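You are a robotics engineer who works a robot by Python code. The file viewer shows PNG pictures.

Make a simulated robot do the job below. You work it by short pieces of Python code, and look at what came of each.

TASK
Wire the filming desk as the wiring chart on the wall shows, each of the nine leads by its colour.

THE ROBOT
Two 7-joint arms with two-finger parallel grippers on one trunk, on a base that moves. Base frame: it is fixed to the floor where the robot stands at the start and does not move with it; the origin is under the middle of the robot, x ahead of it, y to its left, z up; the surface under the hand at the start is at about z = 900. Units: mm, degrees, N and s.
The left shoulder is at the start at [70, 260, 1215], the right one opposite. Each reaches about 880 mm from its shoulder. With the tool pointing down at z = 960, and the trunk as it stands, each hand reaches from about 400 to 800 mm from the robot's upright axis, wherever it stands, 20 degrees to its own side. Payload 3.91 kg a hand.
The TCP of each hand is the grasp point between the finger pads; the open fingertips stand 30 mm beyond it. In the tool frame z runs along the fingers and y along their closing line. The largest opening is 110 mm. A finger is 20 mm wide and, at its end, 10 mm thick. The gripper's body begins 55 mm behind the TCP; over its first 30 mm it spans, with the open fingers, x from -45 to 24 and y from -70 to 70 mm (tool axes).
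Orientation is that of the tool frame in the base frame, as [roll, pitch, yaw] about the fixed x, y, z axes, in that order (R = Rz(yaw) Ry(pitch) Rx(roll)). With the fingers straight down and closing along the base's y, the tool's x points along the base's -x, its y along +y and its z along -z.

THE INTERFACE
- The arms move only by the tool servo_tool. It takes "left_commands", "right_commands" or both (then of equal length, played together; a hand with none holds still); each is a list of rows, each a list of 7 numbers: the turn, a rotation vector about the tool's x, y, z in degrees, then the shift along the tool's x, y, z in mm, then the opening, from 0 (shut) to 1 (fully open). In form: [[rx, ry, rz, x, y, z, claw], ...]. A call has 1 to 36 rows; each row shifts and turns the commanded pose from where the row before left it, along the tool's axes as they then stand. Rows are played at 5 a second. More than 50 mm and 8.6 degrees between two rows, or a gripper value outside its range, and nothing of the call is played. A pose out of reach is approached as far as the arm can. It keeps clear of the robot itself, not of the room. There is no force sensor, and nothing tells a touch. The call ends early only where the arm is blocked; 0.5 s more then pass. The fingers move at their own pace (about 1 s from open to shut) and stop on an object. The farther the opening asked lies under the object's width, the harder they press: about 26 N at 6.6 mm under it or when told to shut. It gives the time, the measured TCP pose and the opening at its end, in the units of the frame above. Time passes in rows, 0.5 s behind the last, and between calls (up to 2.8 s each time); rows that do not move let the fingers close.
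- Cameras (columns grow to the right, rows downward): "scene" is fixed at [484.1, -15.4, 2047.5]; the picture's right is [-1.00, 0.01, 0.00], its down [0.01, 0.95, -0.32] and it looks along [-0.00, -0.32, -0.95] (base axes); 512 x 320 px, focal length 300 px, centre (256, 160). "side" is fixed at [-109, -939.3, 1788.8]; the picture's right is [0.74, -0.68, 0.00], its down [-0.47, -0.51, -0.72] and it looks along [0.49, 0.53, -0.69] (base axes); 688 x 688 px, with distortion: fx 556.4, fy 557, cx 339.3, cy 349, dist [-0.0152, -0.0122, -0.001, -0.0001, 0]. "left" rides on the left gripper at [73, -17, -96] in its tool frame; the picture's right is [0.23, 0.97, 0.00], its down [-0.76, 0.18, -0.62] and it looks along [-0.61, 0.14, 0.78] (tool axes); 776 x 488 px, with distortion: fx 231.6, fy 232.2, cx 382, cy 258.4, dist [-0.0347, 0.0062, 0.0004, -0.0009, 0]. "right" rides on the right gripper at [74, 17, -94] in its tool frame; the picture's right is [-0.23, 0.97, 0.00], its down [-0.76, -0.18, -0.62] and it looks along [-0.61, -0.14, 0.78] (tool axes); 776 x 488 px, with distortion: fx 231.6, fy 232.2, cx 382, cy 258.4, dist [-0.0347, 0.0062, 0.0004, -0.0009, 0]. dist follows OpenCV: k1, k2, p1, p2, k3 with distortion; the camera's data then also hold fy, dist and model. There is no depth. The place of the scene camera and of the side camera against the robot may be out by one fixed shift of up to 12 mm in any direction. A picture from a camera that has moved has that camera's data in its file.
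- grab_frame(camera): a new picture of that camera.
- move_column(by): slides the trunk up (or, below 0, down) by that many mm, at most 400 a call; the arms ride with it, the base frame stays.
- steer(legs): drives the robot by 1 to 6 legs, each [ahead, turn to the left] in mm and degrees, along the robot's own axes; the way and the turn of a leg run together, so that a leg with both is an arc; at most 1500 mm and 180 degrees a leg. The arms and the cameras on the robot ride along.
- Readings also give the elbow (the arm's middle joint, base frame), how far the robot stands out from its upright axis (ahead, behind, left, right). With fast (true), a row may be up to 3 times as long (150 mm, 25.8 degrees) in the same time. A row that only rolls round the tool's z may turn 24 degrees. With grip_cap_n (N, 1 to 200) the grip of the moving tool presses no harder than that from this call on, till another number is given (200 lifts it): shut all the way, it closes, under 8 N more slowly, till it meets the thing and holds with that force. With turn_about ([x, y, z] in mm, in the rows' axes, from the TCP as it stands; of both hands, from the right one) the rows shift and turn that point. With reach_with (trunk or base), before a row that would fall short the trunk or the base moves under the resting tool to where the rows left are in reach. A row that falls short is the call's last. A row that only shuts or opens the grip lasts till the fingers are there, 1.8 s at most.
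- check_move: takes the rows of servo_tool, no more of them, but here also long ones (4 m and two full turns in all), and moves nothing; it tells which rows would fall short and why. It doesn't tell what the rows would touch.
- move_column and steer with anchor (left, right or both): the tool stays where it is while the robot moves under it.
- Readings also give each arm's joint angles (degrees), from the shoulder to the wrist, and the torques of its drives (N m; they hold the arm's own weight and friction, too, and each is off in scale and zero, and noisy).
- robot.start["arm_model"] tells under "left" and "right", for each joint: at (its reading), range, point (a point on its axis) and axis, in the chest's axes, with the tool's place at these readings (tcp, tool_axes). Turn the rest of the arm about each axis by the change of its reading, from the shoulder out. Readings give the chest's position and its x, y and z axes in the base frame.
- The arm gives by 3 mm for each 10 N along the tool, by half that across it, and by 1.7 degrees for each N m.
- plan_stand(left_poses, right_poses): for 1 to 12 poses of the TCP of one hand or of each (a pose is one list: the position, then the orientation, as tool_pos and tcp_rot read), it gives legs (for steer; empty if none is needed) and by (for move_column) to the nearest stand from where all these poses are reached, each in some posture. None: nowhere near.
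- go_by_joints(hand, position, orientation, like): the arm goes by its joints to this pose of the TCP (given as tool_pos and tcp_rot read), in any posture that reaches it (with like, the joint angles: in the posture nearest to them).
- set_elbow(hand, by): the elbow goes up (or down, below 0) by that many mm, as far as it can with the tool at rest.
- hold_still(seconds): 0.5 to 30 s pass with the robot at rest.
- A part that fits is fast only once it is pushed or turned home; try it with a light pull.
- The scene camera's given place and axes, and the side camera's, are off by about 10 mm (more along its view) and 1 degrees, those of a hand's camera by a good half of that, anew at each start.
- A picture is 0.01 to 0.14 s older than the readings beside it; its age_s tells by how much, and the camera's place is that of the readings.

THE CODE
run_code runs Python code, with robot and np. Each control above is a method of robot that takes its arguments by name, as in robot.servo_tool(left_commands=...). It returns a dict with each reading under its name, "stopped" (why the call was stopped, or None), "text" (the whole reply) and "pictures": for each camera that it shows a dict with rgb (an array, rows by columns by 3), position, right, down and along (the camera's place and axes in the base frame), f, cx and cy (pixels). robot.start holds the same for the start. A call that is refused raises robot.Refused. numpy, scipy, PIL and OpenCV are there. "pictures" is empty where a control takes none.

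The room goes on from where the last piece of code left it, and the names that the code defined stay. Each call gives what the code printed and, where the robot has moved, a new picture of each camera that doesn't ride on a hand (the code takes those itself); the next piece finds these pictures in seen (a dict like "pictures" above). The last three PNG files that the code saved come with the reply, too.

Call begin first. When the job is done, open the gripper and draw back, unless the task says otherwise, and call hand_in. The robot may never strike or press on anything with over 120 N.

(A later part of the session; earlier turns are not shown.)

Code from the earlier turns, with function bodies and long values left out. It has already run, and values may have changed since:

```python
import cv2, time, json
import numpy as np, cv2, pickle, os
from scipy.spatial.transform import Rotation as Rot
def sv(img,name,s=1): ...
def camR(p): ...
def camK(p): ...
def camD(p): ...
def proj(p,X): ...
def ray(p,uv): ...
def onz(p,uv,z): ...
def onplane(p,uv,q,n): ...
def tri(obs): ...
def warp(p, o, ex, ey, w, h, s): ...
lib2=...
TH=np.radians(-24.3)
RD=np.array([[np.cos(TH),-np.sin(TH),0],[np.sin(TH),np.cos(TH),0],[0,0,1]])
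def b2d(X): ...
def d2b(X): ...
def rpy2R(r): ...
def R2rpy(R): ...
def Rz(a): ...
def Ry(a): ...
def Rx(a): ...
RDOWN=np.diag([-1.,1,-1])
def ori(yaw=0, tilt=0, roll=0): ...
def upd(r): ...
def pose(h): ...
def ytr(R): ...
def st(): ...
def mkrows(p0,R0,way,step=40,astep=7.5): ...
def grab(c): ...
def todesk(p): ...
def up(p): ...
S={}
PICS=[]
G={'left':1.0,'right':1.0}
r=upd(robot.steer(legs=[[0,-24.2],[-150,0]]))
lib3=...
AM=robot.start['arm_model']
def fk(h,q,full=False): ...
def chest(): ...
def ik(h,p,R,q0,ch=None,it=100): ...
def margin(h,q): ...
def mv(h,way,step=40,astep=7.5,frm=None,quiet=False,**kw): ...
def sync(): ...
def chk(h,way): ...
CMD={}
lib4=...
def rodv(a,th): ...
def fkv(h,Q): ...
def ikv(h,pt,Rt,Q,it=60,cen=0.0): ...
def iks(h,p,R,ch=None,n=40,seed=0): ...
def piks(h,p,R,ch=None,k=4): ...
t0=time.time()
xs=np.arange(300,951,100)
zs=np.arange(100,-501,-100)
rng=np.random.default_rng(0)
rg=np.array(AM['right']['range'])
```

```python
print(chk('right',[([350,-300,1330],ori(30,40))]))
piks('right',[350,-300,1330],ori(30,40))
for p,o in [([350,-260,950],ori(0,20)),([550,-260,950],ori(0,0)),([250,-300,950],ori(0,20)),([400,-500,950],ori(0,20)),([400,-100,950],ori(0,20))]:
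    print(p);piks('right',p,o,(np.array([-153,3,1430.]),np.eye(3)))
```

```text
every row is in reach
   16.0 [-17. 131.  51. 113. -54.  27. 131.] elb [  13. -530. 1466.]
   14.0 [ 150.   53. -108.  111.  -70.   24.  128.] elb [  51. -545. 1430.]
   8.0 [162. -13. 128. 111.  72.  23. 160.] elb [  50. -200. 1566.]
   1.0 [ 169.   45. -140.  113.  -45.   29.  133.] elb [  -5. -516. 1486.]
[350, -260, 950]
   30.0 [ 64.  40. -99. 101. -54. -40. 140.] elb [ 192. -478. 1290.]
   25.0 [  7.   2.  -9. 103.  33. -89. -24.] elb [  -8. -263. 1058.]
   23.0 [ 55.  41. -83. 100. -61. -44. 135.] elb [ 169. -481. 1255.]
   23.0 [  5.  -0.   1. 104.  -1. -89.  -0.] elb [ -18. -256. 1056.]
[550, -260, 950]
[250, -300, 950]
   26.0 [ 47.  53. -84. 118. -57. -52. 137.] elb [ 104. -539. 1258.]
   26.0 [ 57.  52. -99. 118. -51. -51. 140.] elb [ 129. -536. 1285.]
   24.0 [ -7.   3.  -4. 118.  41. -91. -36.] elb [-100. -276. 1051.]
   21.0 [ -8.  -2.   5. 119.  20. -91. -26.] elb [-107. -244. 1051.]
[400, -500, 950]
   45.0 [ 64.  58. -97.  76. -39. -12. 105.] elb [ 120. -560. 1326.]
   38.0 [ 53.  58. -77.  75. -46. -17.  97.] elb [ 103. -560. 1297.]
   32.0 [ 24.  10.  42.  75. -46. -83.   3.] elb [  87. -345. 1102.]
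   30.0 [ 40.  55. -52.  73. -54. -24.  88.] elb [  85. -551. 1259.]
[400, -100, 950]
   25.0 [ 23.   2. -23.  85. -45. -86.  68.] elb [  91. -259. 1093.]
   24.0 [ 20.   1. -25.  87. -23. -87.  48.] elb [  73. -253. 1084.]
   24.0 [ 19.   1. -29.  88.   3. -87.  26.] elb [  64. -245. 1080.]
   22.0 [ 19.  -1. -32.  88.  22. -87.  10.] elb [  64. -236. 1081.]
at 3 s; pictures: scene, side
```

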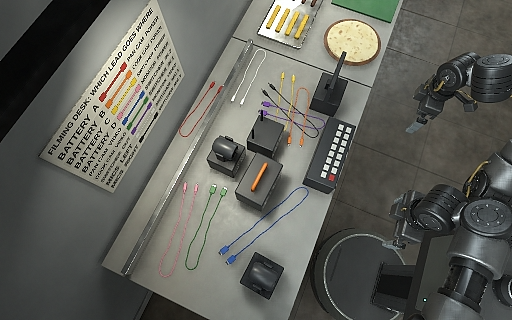

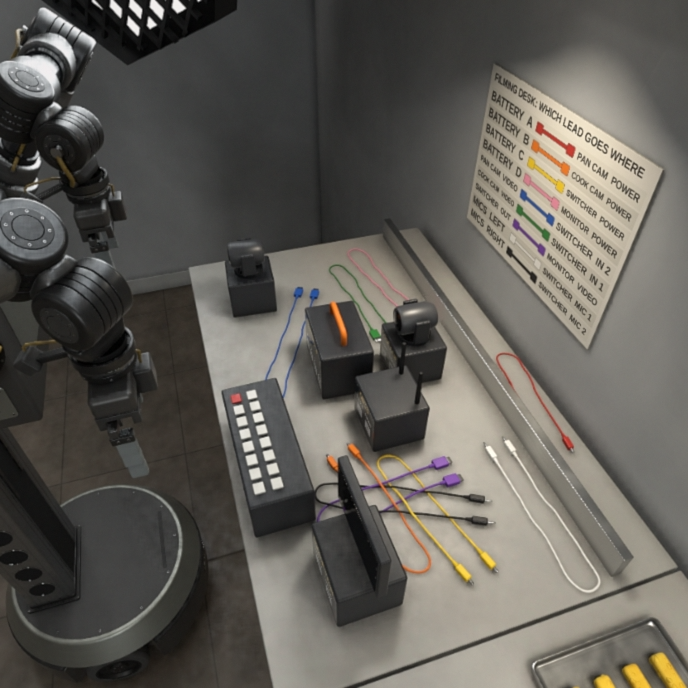

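```python
w=[([350,-330,1330],ori(20,40)),([450,-280,1450],ori(25,80))]
print(chk('right',w))
mv('right',w[0]); a=grab('right')
mv('right',w[1]); b=grab('right'); st()
sv(up(a),'a.png',1.5); sv(up(b),'b.png',1.5)
```

```text
every row is in reach
right at [ 350.1 -328.  1328.9] err [ 0.1  2.  -1.1] [-0.   0.1 -0.2] gap 109.9
right at [ 447.3 -280.1 1453.8] err [-2.7 -0.1  3.8] [ 0.2 -0.2 -0.1] gap 109.9
left [ 158.   -59.6 1272.2] ytr [-0.1  0.1  0.1] gap 110.0 q [142.1, -5.4, -82.2, 98.8, -80.0, 51.1, -157.3] elb [ 143.  193. 1512.]
right [ 447.3 -280.1 1453.8] ytr [24.9 80.3  0.1] gap 109.9 q [-18.3, 132.0, 43.9, 106.7, -21.1, -2.3, 134.6] elb [  24. -527. 1462.]
base [-153.    3.] 0.0 chest z 1215.3 t 6.9 None
at 7 s; pictures: scene, side, a.png, b.png
```

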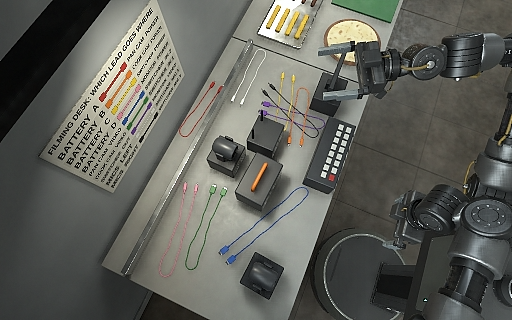

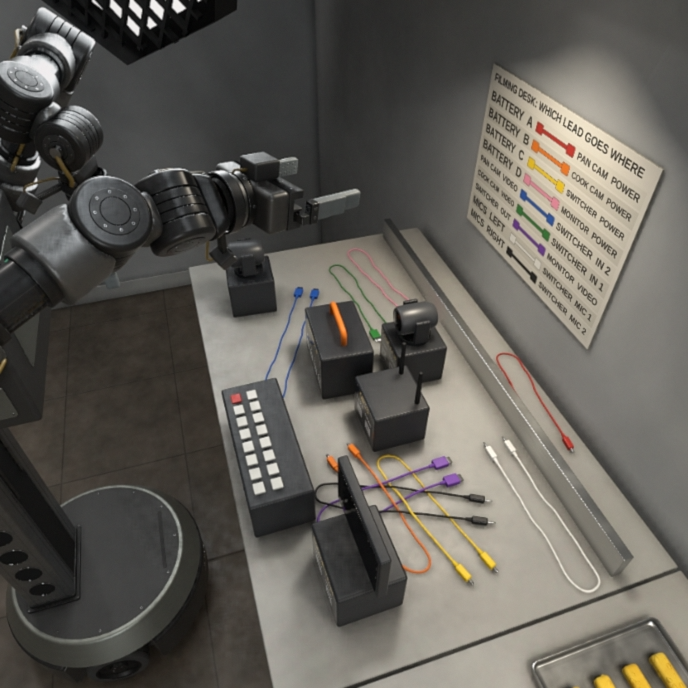

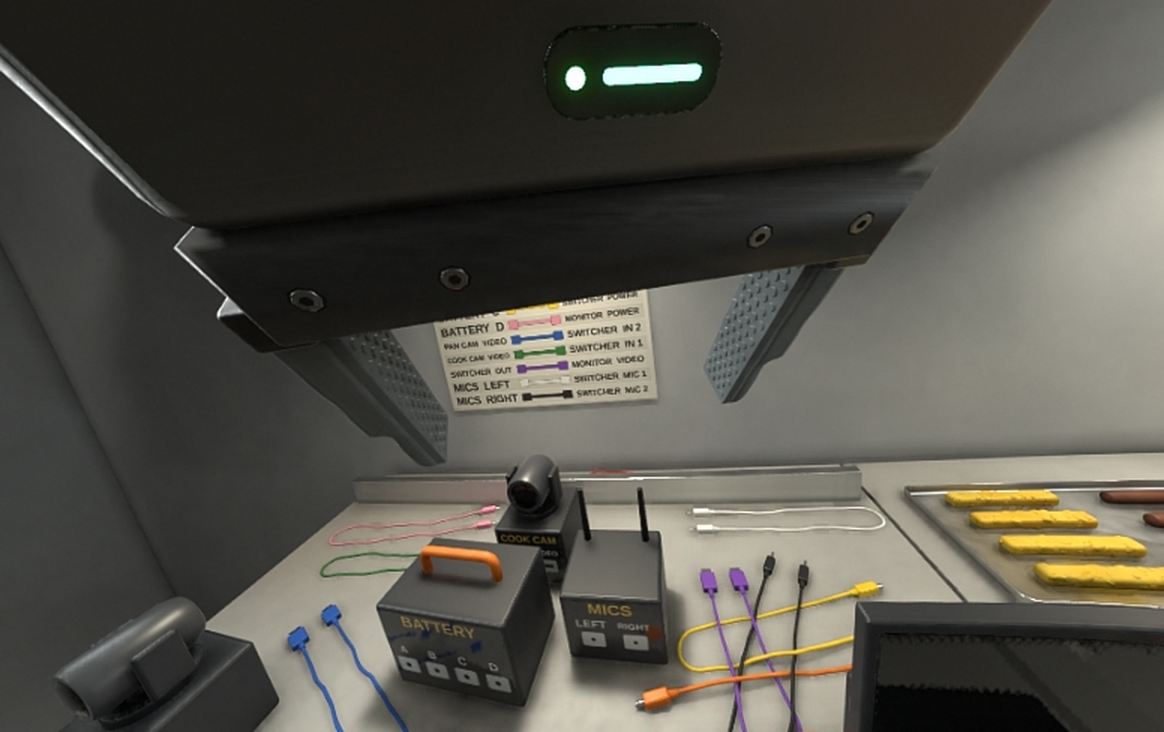

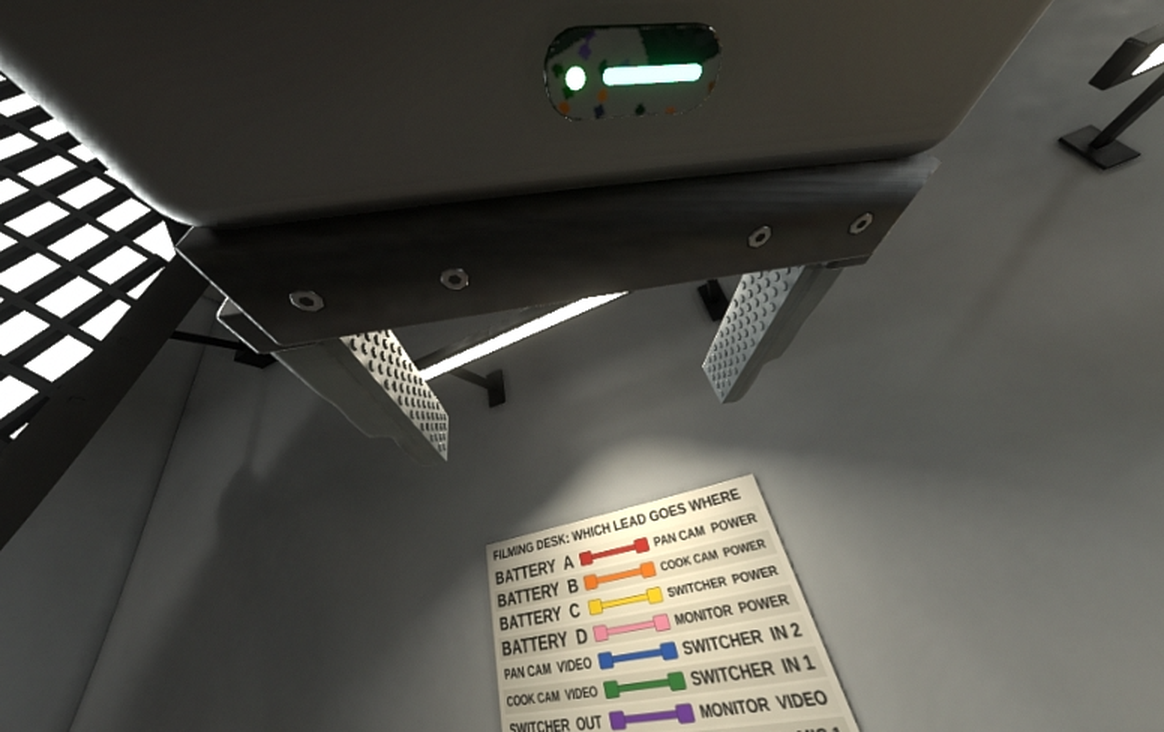

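```python
def U(u,v,s=1.5): return (775-((u+.5)/s-.5),487-((v+.5)/s-.5))
sd=todesk(seen['side']); sc=todesk(seen['scene'])
n=np.cross(ray(b,U(0,548)),ray(b,U(205,290)))
for uv in [(128,62),(180,36),(237,8)]: print(onplane(sd,uv,b['position'],n))
c=grab('left'); sv(up(c),'c.png',1.5)
```

```text
[  292.63228142 -1157.74580886  1859.05312391]
[  244.87820465 -1546.07623547  1946.06582133]
[ 445.94370538   89.51795827 1579.21314795]
at 7 s; pictures: c.png
```

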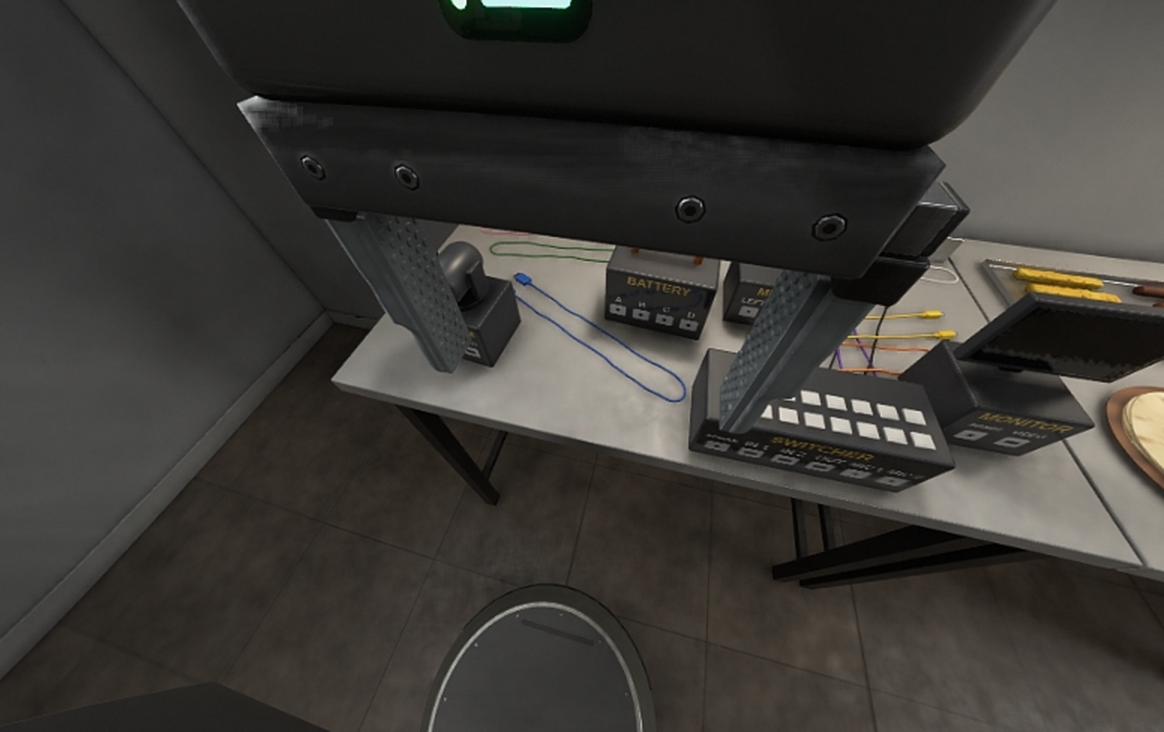

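```python
w=[([420,-230,1400],ori(55,70)),([330,-300,1300],ori(55,70))]
print(chk('right',w))
mv('right',w[0]); a=grab('right')
mv('right',w[1]); b2=grab('right'); st()
sv(up(a),'a.png',1.5); sv(up(b2),'b.png',1.5)
```

```text
every row is in reach
right at [ 419.3 -230.3 1402.1] err [-0.7 -0.3  2.1] [ 0.3 -0.3  0.2] gap 109.9
right at [ 328.9 -300.9 1302.2] err [-1.1 -0.9  2.2] [ 0.4 -0.3  0.1] gap 109.9
left [ 158.2  -59.1 1273.3] ytr [-0.1  0.1  0. ] gap 110.0 q [142.1, -5.4, -82.2, 98.8, -80.0, 51.1, -157.3] elb [ 143.  193. 1512.]
right [ 328.9 -300.9 1302.2] ytr [55.1 70.5 -0. ] gap 109.9 q [-13.6, 106.9, 35.4, 122.2, -20.5, 23.7, 109.5] elb [ -29. -620. 1332.]
base [-153.    3.] 0.0 chest z 1215.2 t 10.5 None
at 11 s; pictures: scene, side, a.png, b.png
```

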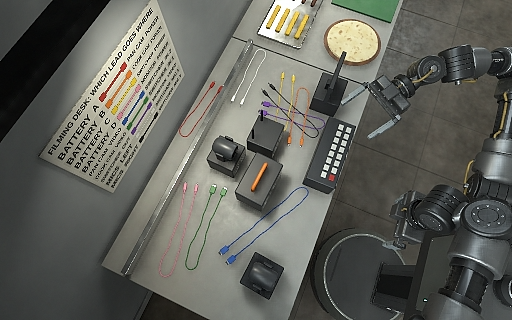

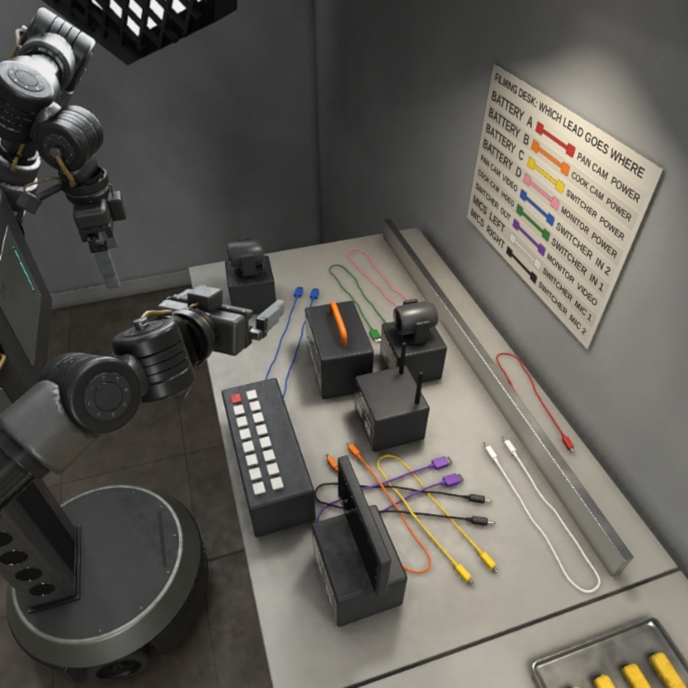

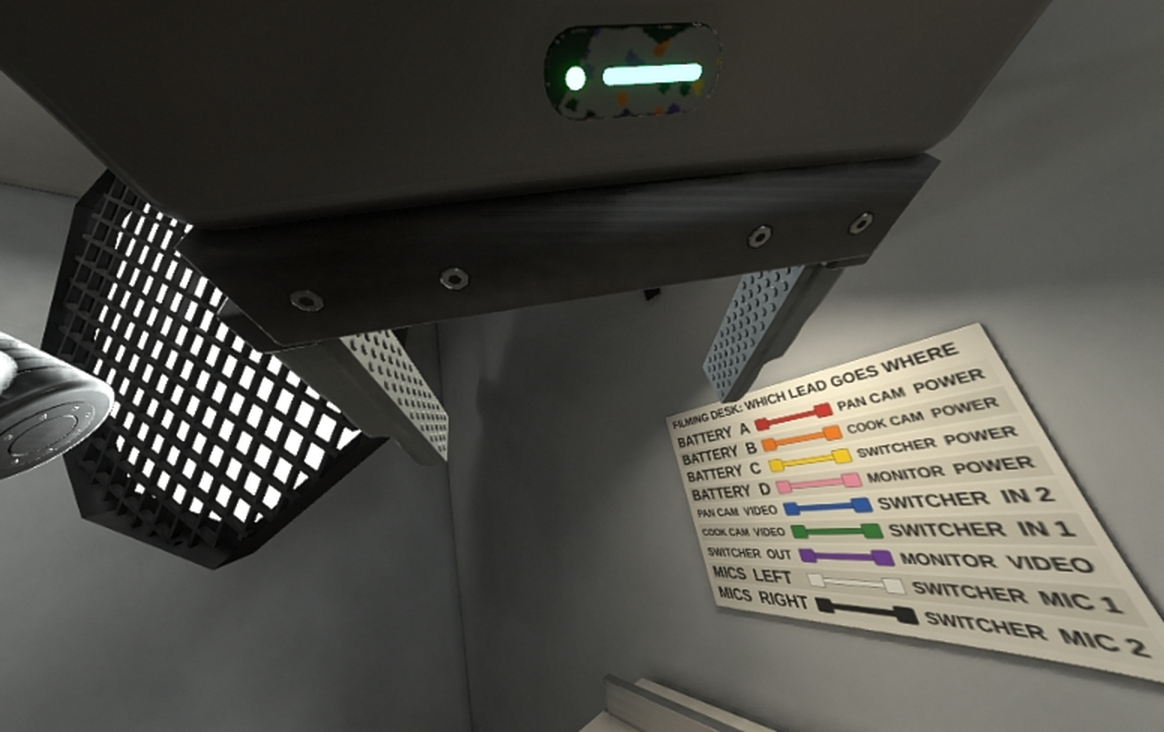

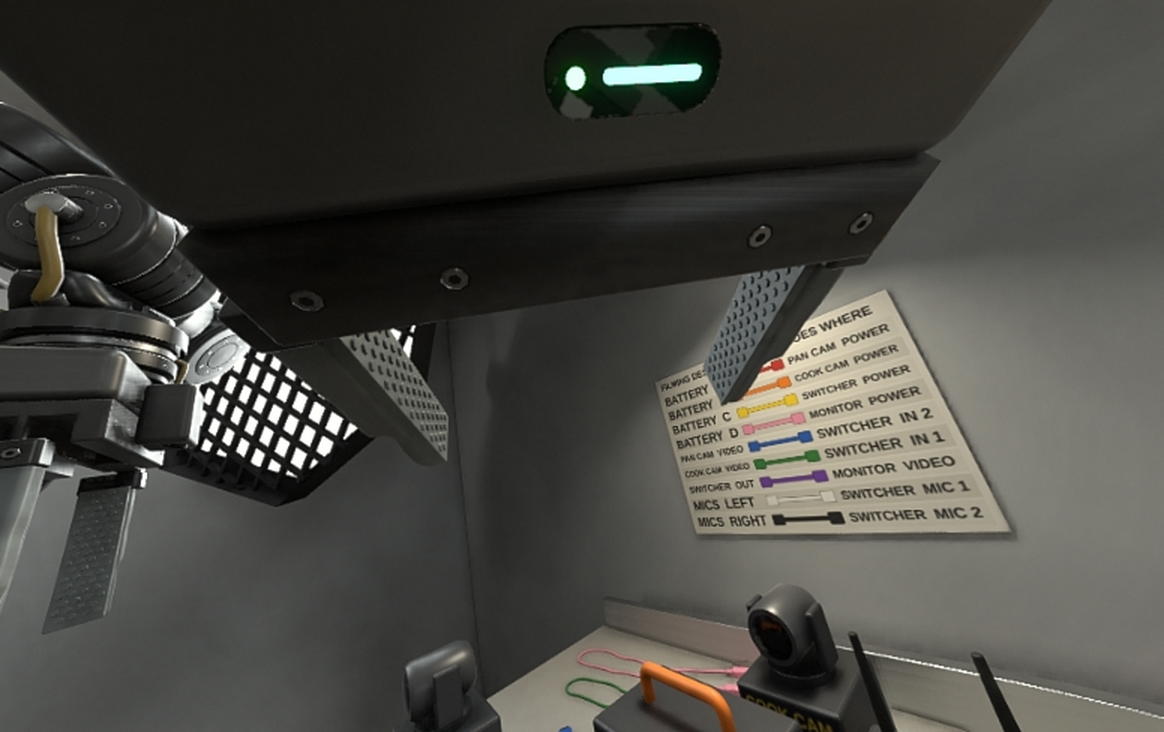

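```python
print(tri([(a,U(215,568)),(b2,U(276,505)),(sd,(128,62))]))
print(tri([(a,U(215,568)),(b2,U(276,505))]))
print(tri([(a,U(83,517)),(b2,U(163,470))]))
print(tri([(a,U(250,555)),(b2,U(303,496))]))
print(tri([(a,U(390,438)),(sd,(237,8))]))
for uv in [(83,517),(42,345),(78,205),(390,438)]:
    print(ray(a,U(*uv)))
print(a['position'])
```

```text
(array([ 233.78536316,  813.9143927 , 1315.72082811]), [[-4.2, 2.8], [-2.9, 0.2], [-6.2, 2.2]])
(array([ 227.67909875,  773.50162206, 1313.89012591]), [[0.6, 0.3], [-0.5, -0.3]])
(array([ -17.56222974, 1055.26072448, 1471.20756867]), [[-1.1, -0.7], [0.7, 0.6]])
(array([ 278.68889036,  764.65850795, 1322.64774923]), [[0.7, 0.4], [-0.6, -0.3]])
(array([ 508.31066956,  514.67453182, 1490.0028522 ]), [[-2.1, 0.1], [-2.6, -0.2]])
[-0.25374506  0.96406108  0.07873808]
[-0.31012357  0.88801997  0.33947593]
[-0.28389542  0.79054299  0.54262801]
[0.18976761 0.97028644 0.15010823]
[ 340.44255304 -313.91482616 1362.2       ]
at 11 s; pictures: none, as the robot has not moved
```

```python
for p,o in [([300,280,1150],ori(0,30)),([300,280,1250],ori(0,50)),([400,200,950],ori(0,20))]:
    print(p);piks('left',p,o,(np.array([-153,3,1430.]),np.eye(3)),6)
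print()
for p,o in [([350,280,1150],ori(0,70)),([400,280,1150],ori(0,50)),([400,280,1200],ori(0,80))]:
    print(p);piks('left',p,o,None,6)
print(robot.go_by_joints.__doc__)
```

```text
[300, 280, 1150]
   1.0 [116. -22. 145. 139.  48. -41. 168.] elb [ 249.  138. 1565.]
[300, 280, 1250]
[400, 200, 950]
   27.0 [ 65.  28. -97.  89. -57. -37. 142.] elb [ 232.  415. 1282.]
   26.0 [ 17.   3.  -6.  91. -44. -86.  49.] elb [  56.  280. 1077.]
   24.0 [ 14.   1. -12.  93.   0. -87.  12.] elb [  37.  266. 1070.]
   23.0 [ 14.   0. -17.  93.  25. -87.  -8.] elb [  40.  257. 1071.]
   20.0 [ 57.  29. -81.  87. -64. -44. 134.] elb [ 209.  418. 1243.]

[350, 280, 1150]
[400, 280, 1150]
[400, 280, 1200]
   3.0 [ 37.  14. -11. 141.  21. -96.  -3.] elb [162. 348. 938.]
   3.0 [ 42.  32. -31. 141.  37. -95.   6.] elb [161. 446. 990.]
   2.0 [ 53.  43. -50. 142.  49. -93.  13.] elb [ 162.  504. 1055.]
   2.0 [ 138.   28. -139.  142.  -71.  -67. -155.] elb [ 163.  423. 1456.]
None
at 11 s; pictures: none, as the robot has not moved
```

```python
def gj(h,p,R,like=None):
    kw={} if like is None else {'like':[float(x) for x in like]}
    r=upd(robot.go_by_joints(hand=h,position=[float(x) for x in d2b(p)],orientation=[float(x) for x in R2rpy(RD@R)],**kw))
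    CMD[h]=(np.array(p,float),R) if not r['stopped'] else pose(h)
    print(h,'gj',np.round(pose(h)[0],1),S[h+'_joint angles'],r['stopped'])
def col(by,**kw):
    r=upd(robot.move_column(by=float(by),**kw)); sync(); print('col',S['chest position'][2],r['stopped'])
mv('right',([330,-350,1300],ori(0,30)))
col(210); st()
for p,o in [([380,300,1200],ori(0,20)),([420,300,1200],ori(0,10))]:
    print(p);piks('left',p,o,None,6)
for p,o in [([250,-400,1050],ori(0,20)),([420,-300,1200],ori(0,10))]:
    print(p);piks('right',p,o,None,6)
```

```text
right at [ 330.5 -350.7 1301.6] err [ 0.5 -0.7  1.6] [ 0.1 -0.1 -0.2] gap 109.9
col 1425.3 None
left [ 159.6  -61.6 1481.4] ytr [-0.1 -0.   0.1] gap 110.0 q [142.1, -5.4, -82.3, 98.8, -79.8, 51.1, -157.2] elb [ 145.  192. 1721.]
right [ 329.9 -350.9 1510.3] ytr [-0.3 30.1  0. ] gap 109.9 q [-10.1, 139.9, 38.4, 115.8, -61.1, 26.0, 155.6] elb [  -6. -490. 1719.]
base [-153.    3.] 0.0 chest z 1425.3 t 16.0 None
[380, 300, 1200]
   10.0 [ 112.   44. -117.  118.  -66.  -11.  162.] elb [ 195.  502. 1520.]
   6.0 [-59. 141.  46. 119. -53.  -9. 164.] elb [ 194.  480. 1566.]
[420, 300, 1200]
   19.0 [ 114.   36. -125.  101.  -62.    7.  153.] elb [ 219.  460. 1542.]
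   3.0 [ 122.  -19.  140.  103.   45.   12. -169.] elb [ 240.  155. 1596.]
   2.0 [-64. 145.  51. 101. -59.   8. 154.] elb [ 218.  454. 1552.]
[250, -400, 1050]
   16.0 [ 65.  71. -90. 128. -62. -36. 138.] elb [  56. -608. 1362.]
   16.0 [  77.   71. -105.  128.  -56.  -36.  138.] elb [  67. -607. 1383.]
   13.0 [ 98.  -1. 134. 128.  60. -36. 148.] elb [ 296. -276. 1454.]
   1.0 [-65. 137.   4. 129.  -9. -34. 142.] elb [ 181. -519. 1515.]
   1.0 [   2.    3.   20.  128.   22. -114.  -39.] elb [ -39. -292. 1049.]
[420, -300, 1200]
   19.0 [ 114.   36. -125.  101.  -62.    7.  153.] elb [ 219. -460. 1542.]
   3.0 [ 122.  -19.  140.  103.   44.   12. -169.] elb [ 240. -155. 1597.]
   1.0 [-64. 146.  51. 101. -59.   8. 154.] elb [ 219. -454. 1552.]
at 16 s; pictures: scene, side
```

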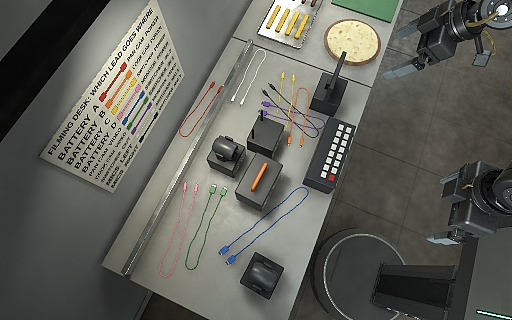

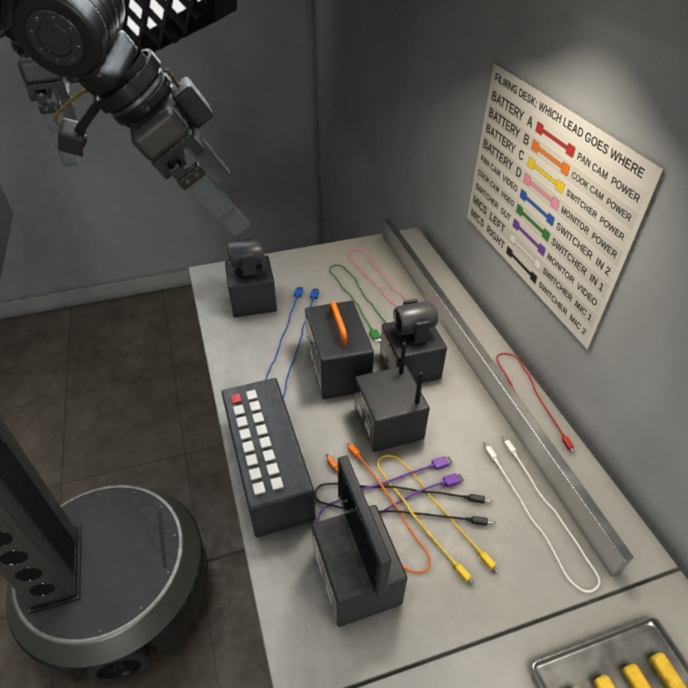

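```python
for h,p in (('left',[420,300,1260]),('right',[420,-330,1280])):
    try: gj(h,p,ori(0,10),[114,36,-125,101,-62,7,153])
    except robot.Refused as e: print('refused',e)
st()
a=grab('left');b=grab('right'); sv(up(a),'a.png',1.5); sv(up(b),'b.png',1.5)
```

```text
left gj [ 421.3  300.9 1260.2] [118.7, 36.4, -119.3, 100.1, -69.9, 11.7, 152.1] None
right gj [ 420.2 -331.8 1280.9] [121.7, 39.3, -120.4, 98.6, -71.5, 14.1, 147.1] None
left [ 421.1  300.6 1259.9] ytr [0.1 9.9 0. ] gap 110.0 q [119.3, 36.2, -120.3, 100.2, -69.1, 12.0, 152.2] elb [ 204.  461. 1566.]
right [ 420.2 -331.8 1280.9] ytr [ 0.  10.1  0.1] gap 109.9 q [121.7, 39.3, -120.4, 98.6, -71.5, 14.1, 147.1] elb [ 187. -477. 1574.]
base [-153.    3.] 0.0 chest z 1424.0 t 27.9 None
at 28 s; pictures: scene, side, a.png, b.png
```

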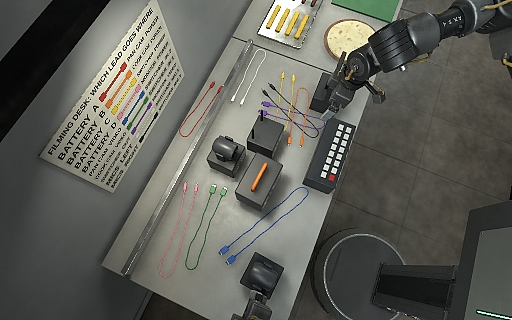

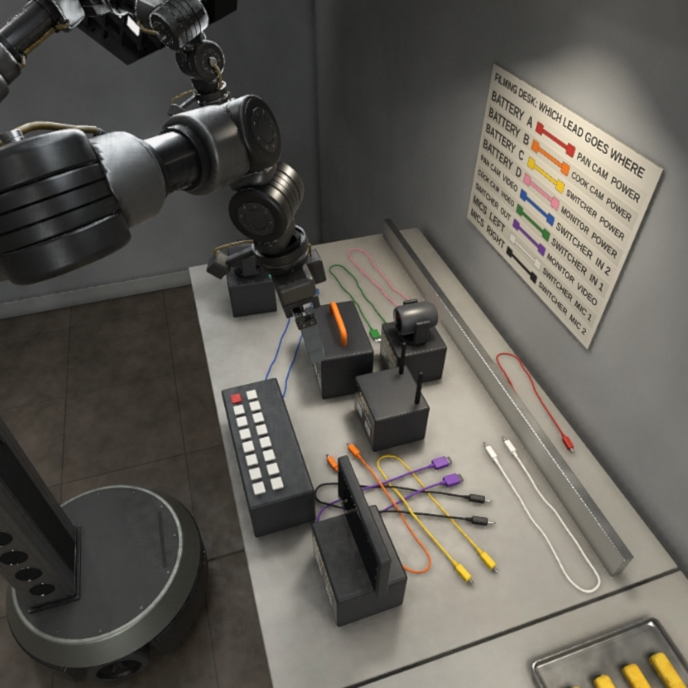

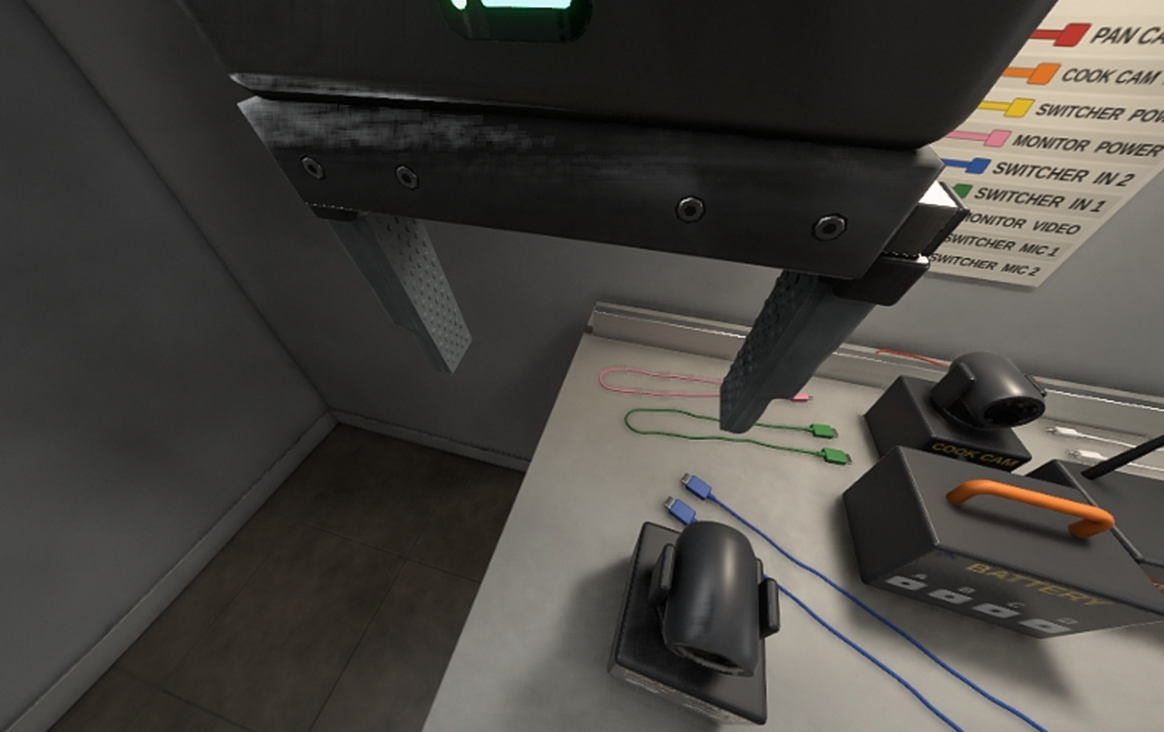

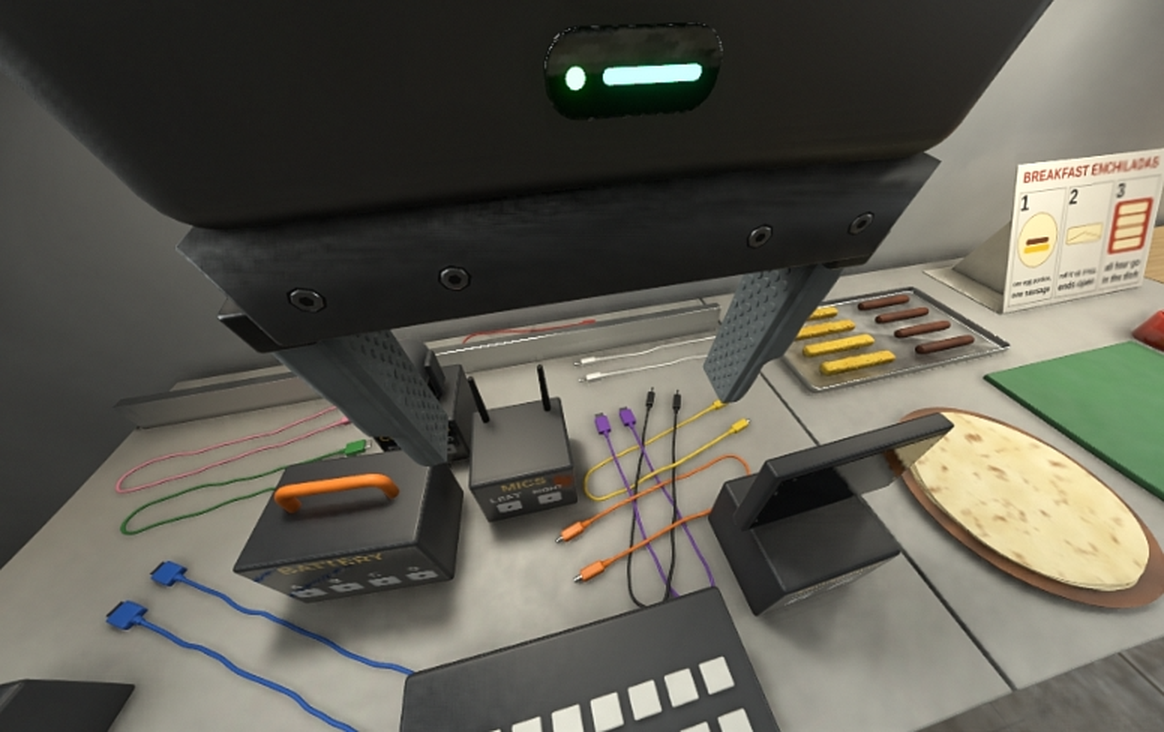

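```python
w=[([330,-380,1120],ori(0,10)),([240,-380,1050],ori(0,10)),([240,-380,960],ori(0,15))]
print(chk('right',w))
```

```text
every row is in reach
at 28 s; pictures: scene, side
```

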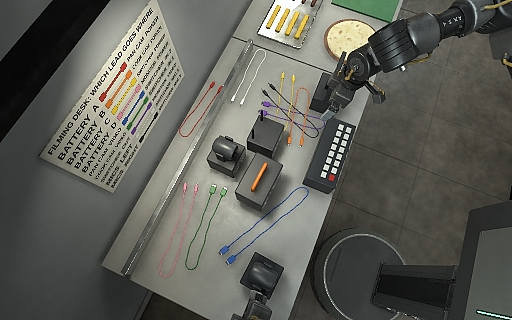

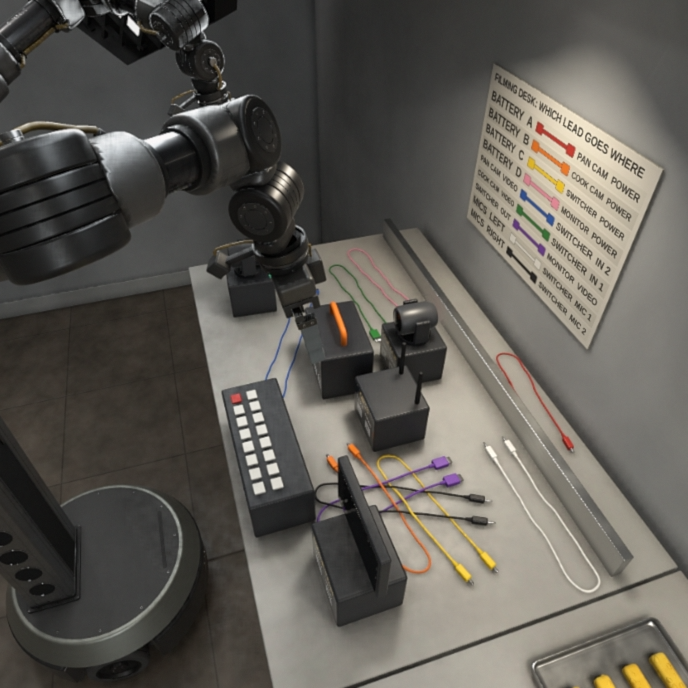

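```python
def hold(h,n=2):
    mv(h,[(None,)]*n,quiet=True)
ids=[]
for x in w:
    mv('right',x); hold('right'); a=grab('right'); ids.append(a['id']); print(pose('right')[0])
st(); print(ids)
sv(up(PICS[ids[1]]),'a.png',1.5); sv(up(a),'b.png',2)
```

```text
right at [ 331.5 -380.1 1118.4] err [ 1.5 -0.1 -1.6] [ 0.2 -0.2  0. ] gap 109.9
[ 331.10602843 -380.23246565 1118.        ]
right at [ 242.  -378.2 1048.5] err [ 2.   1.8 -1.5] [ 0.1 -0.2  0. ] gap 109.9
right at [ 242.2 -378.4 1048.6] err [ 2.2  1.6 -1.4] [ 0.1 -0.1  0. ] gap 109.9
[ 242.15934538 -378.37032316 1048.6       ]
right at [ 240.6 -381.6  958. ] err [ 0.6 -1.6 -2. ] [-0.1  0.1 -0.1] gap 109.9
right at [ 240.4 -382.1  957.8] err [ 0.4 -2.1 -2.2] [ 0.   0.1 -0.1] gap 109.9
[ 240.35394366 -382.14795795  957.8       ]
left [ 420.6  299.4 1260.2] ytr [0.1 9.9 0.2] gap 110.0 q [119.1, 36.2, -120.3, 100.3, -69.0, 11.8, 152.3] elb [ 205.  465. 1567.]
right [ 240.4 -382.1  957.8] ytr [-0.1 14.9  0. ] gap 109.9 q [76.4, 59.7, -124.1, 117.1, -38.2, -36.5, 134.1] elb [ 120. -575. 1361.]
base [-153.    3.] 0.0 chest z 1425.5 t 33.1 None
[7, 8, 9]
at 33 s; pictures: scene, side, a.png, b.png
```

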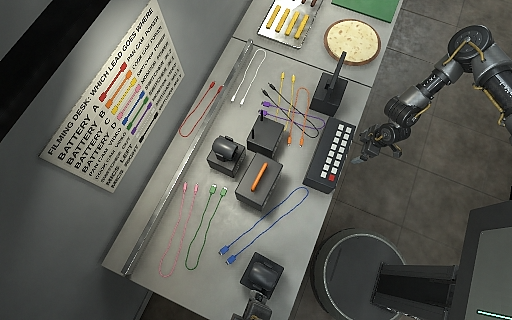

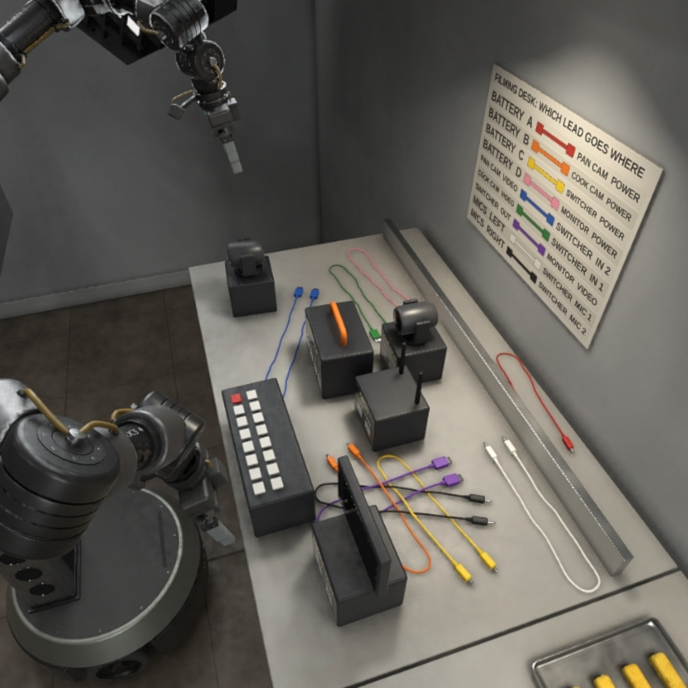

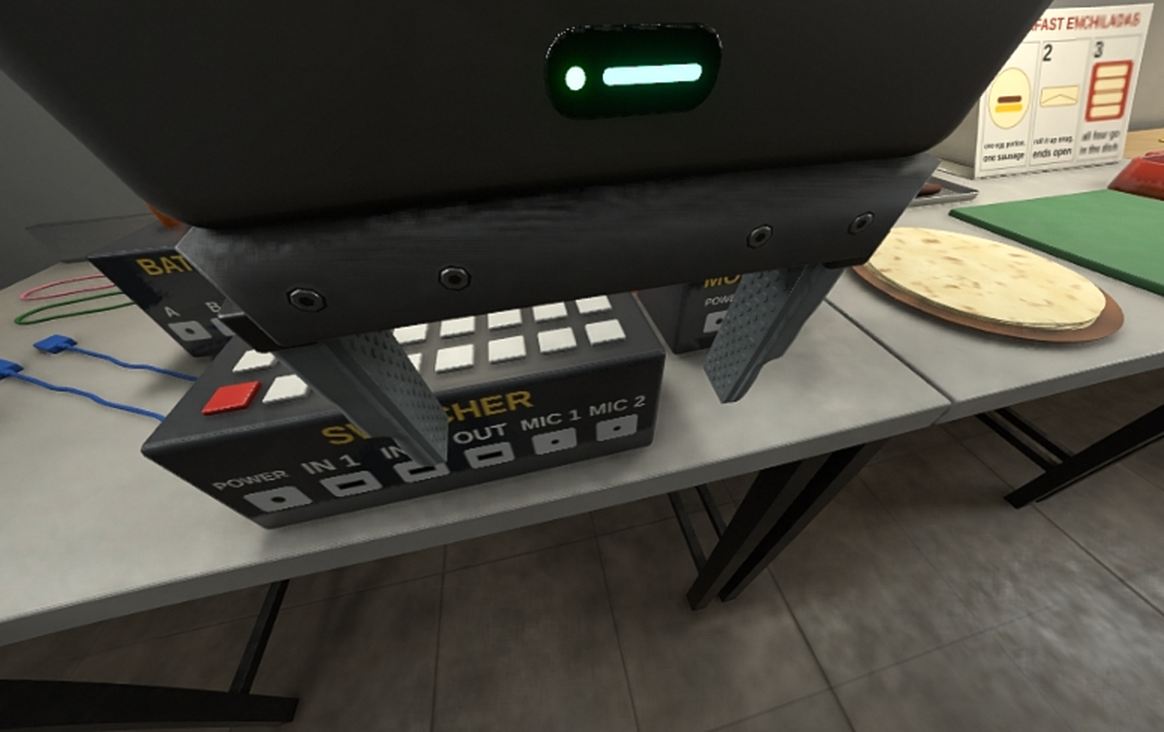

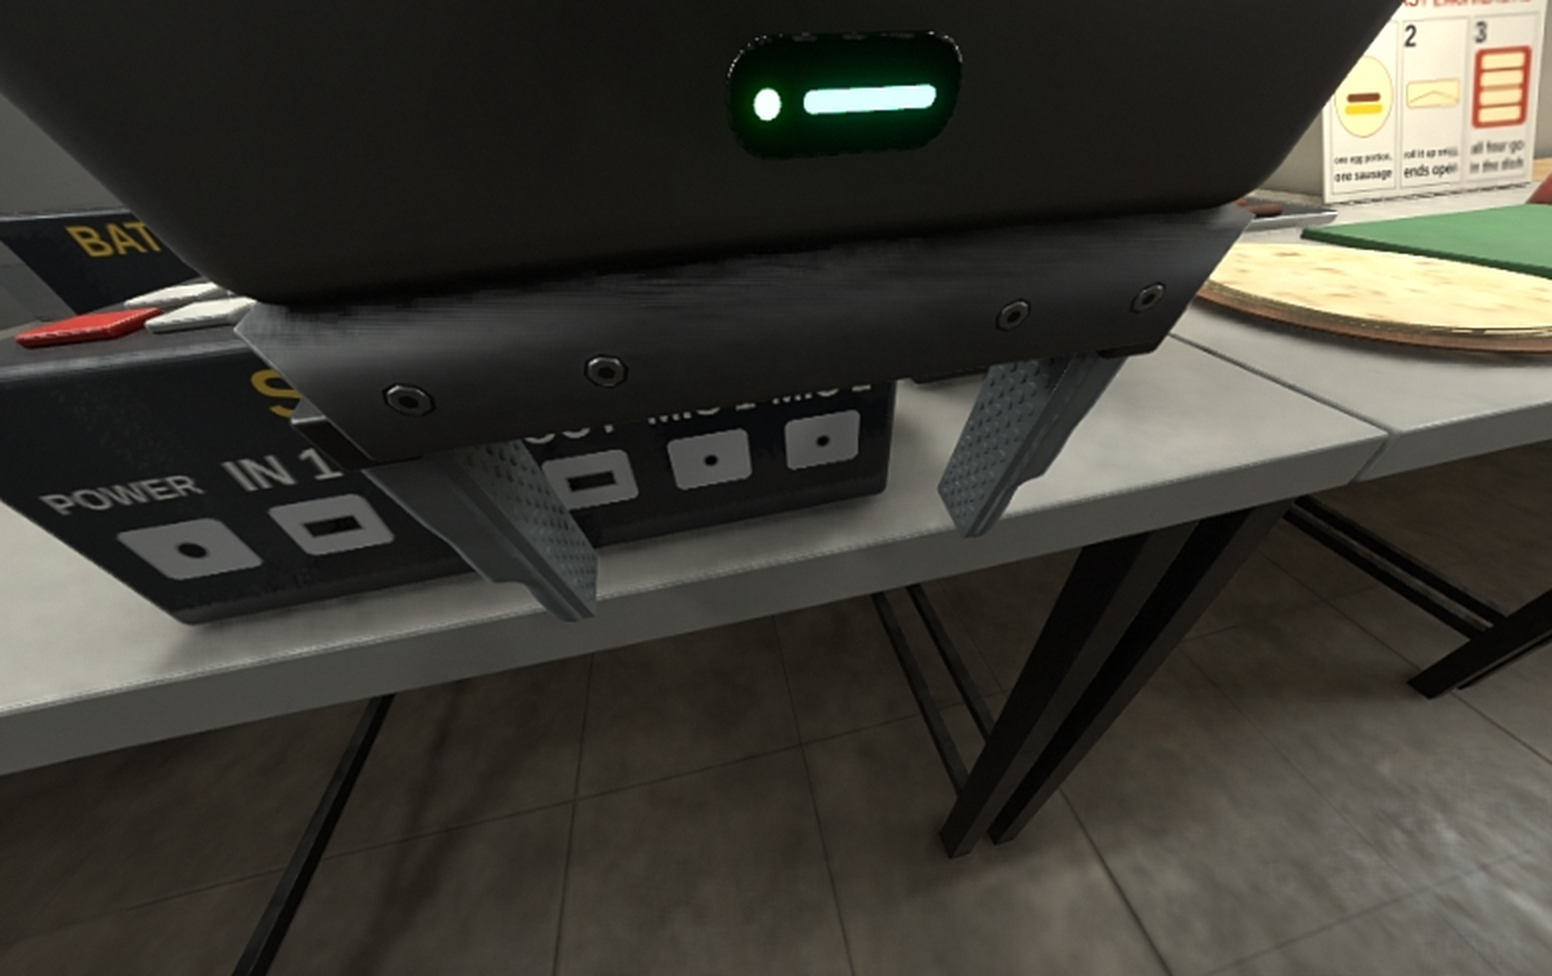

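```python
def drive(legs,**kw):
    r=upd(robot.steer(legs=[[float(a),float(b)] for a,b in legs],**kw)); sync()
    b=S['robot x, y, heading']; print('base',np.round(b2d([b[0],b[1],0])[:2]),round(b[2]-np.degrees(TH),1),r['stopped'])
mv('right',([240,-380,1080],ori(0,15)))
drive([[-80,0]])
cal=[([230,-340,1060],(0,10,0)),([220,-300,1010],(0,25,0)),([200,-360,990],(0,35,0)),([210,-430,1010],(25,20,0)),([240,-450,1050],(45,10,0)),
([250,-420,1080],(30,0,-20)),([300,-380,1100],(10,-10,0)),([290,-330,1080],(0,0,20)),([230,-270,1040],(-25,15,10)),([210,-280,1000],(-25,25,-10)),([220,-350,985],(0,5,0)),([215,-400,1000],(10,20,-25)),([215,-330,1010],(10,20,25)),([330,-330,1150],(0,5,0)),([200,-350,1120],(0,15,0))]
w=[(p,ori(*o)) for p,o in cal]
print(chk('right',w))
```

```text
right at [ 237.3 -381.8 1080.4] err [-2.7 -1.8  0.4] [-0.   0.  -0.1] gap 109.9
base [-232.    3.] 0.0 None
right hand would fall short: row 9, 10, 11 (row 9: joint 7 at its end (1 is at the shoulder); short by 19.0 mm and 7.0 degrees; another posture of the arm reaches the last pose; with reach_with the robot looks for a place from which the rows are in reach)
at 36 s; pictures: scene, side
```

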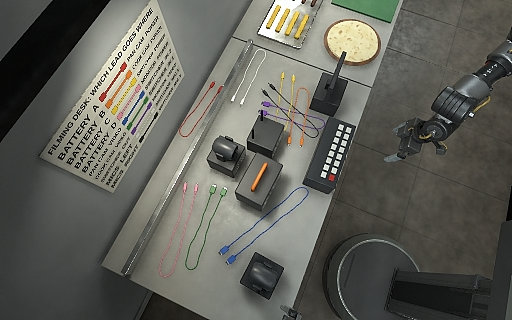

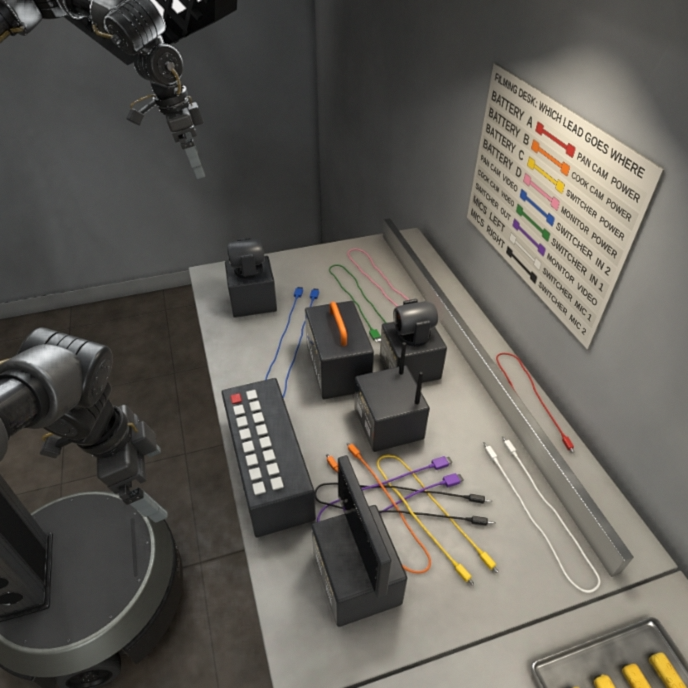

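```python
cal[8]=([230,-290,1040],(-8,15,10)); cal[9]=([210,-300,1000],(-8,25,-10))
w=[(p,ori(*o)) for p,o in cal]
t=chk('right',w); print(t)
CALR=[]
if t.startswith('every'):
    for x in w:
        if not mv('right',x): break
        hold('right',1); a=grab('right'); CALR.append(a['id'])
def sheet(ims,name,cols=4,s=0.5):
    ims=[cv2.resize(i,None,fx=s,fy=s,interpolation=cv2.INTER_AREA if s<1 else cv2.INTER_CUBIC) for i in ims]
    H=max(i.shape[0] for i in ims);W=max(i.shape[1] for i in ims)
    rows=(len(ims)+cols-1)//cols; o=np.zeros((rows*H,cols*W,3),np.uint8)
    for k,i in enumerate(ims): o[k//cols*H:k//cols*H+i.shape[0],k%cols*W:k%cols*W+i.shape[1]]=i
    sv(o,name)
sheet([up(PICS[i]) for i in CALR],'sheet.png'); st()
```

```text
right hand would fall short: row 10 (row 10: joint 5, 7 at its end (1 is at the shoulder); short by 11.0 mm and 6.0 degrees; another posture of the arm reaches the last pose; with reach_with the robot looks for a place from which the rows are in reach)
Traceback (most recent call last):
  File "code18", line 16, in <module>
    sheet([up(PICS[i]) for i in CALR],'sheet.png'); st()
    ~~~~~^^^^^^^^^^^^^^^^^^^^^^^^^^^^^^^^^^^^^^^^^
  File "code18", line 12, in sheet
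    H=max(i.shape[0] for i in ims);W=max(i.shape[1] for i in ims)
ValueError: max() iterable argument is empty
at 36 s; pictures: scene, side
```

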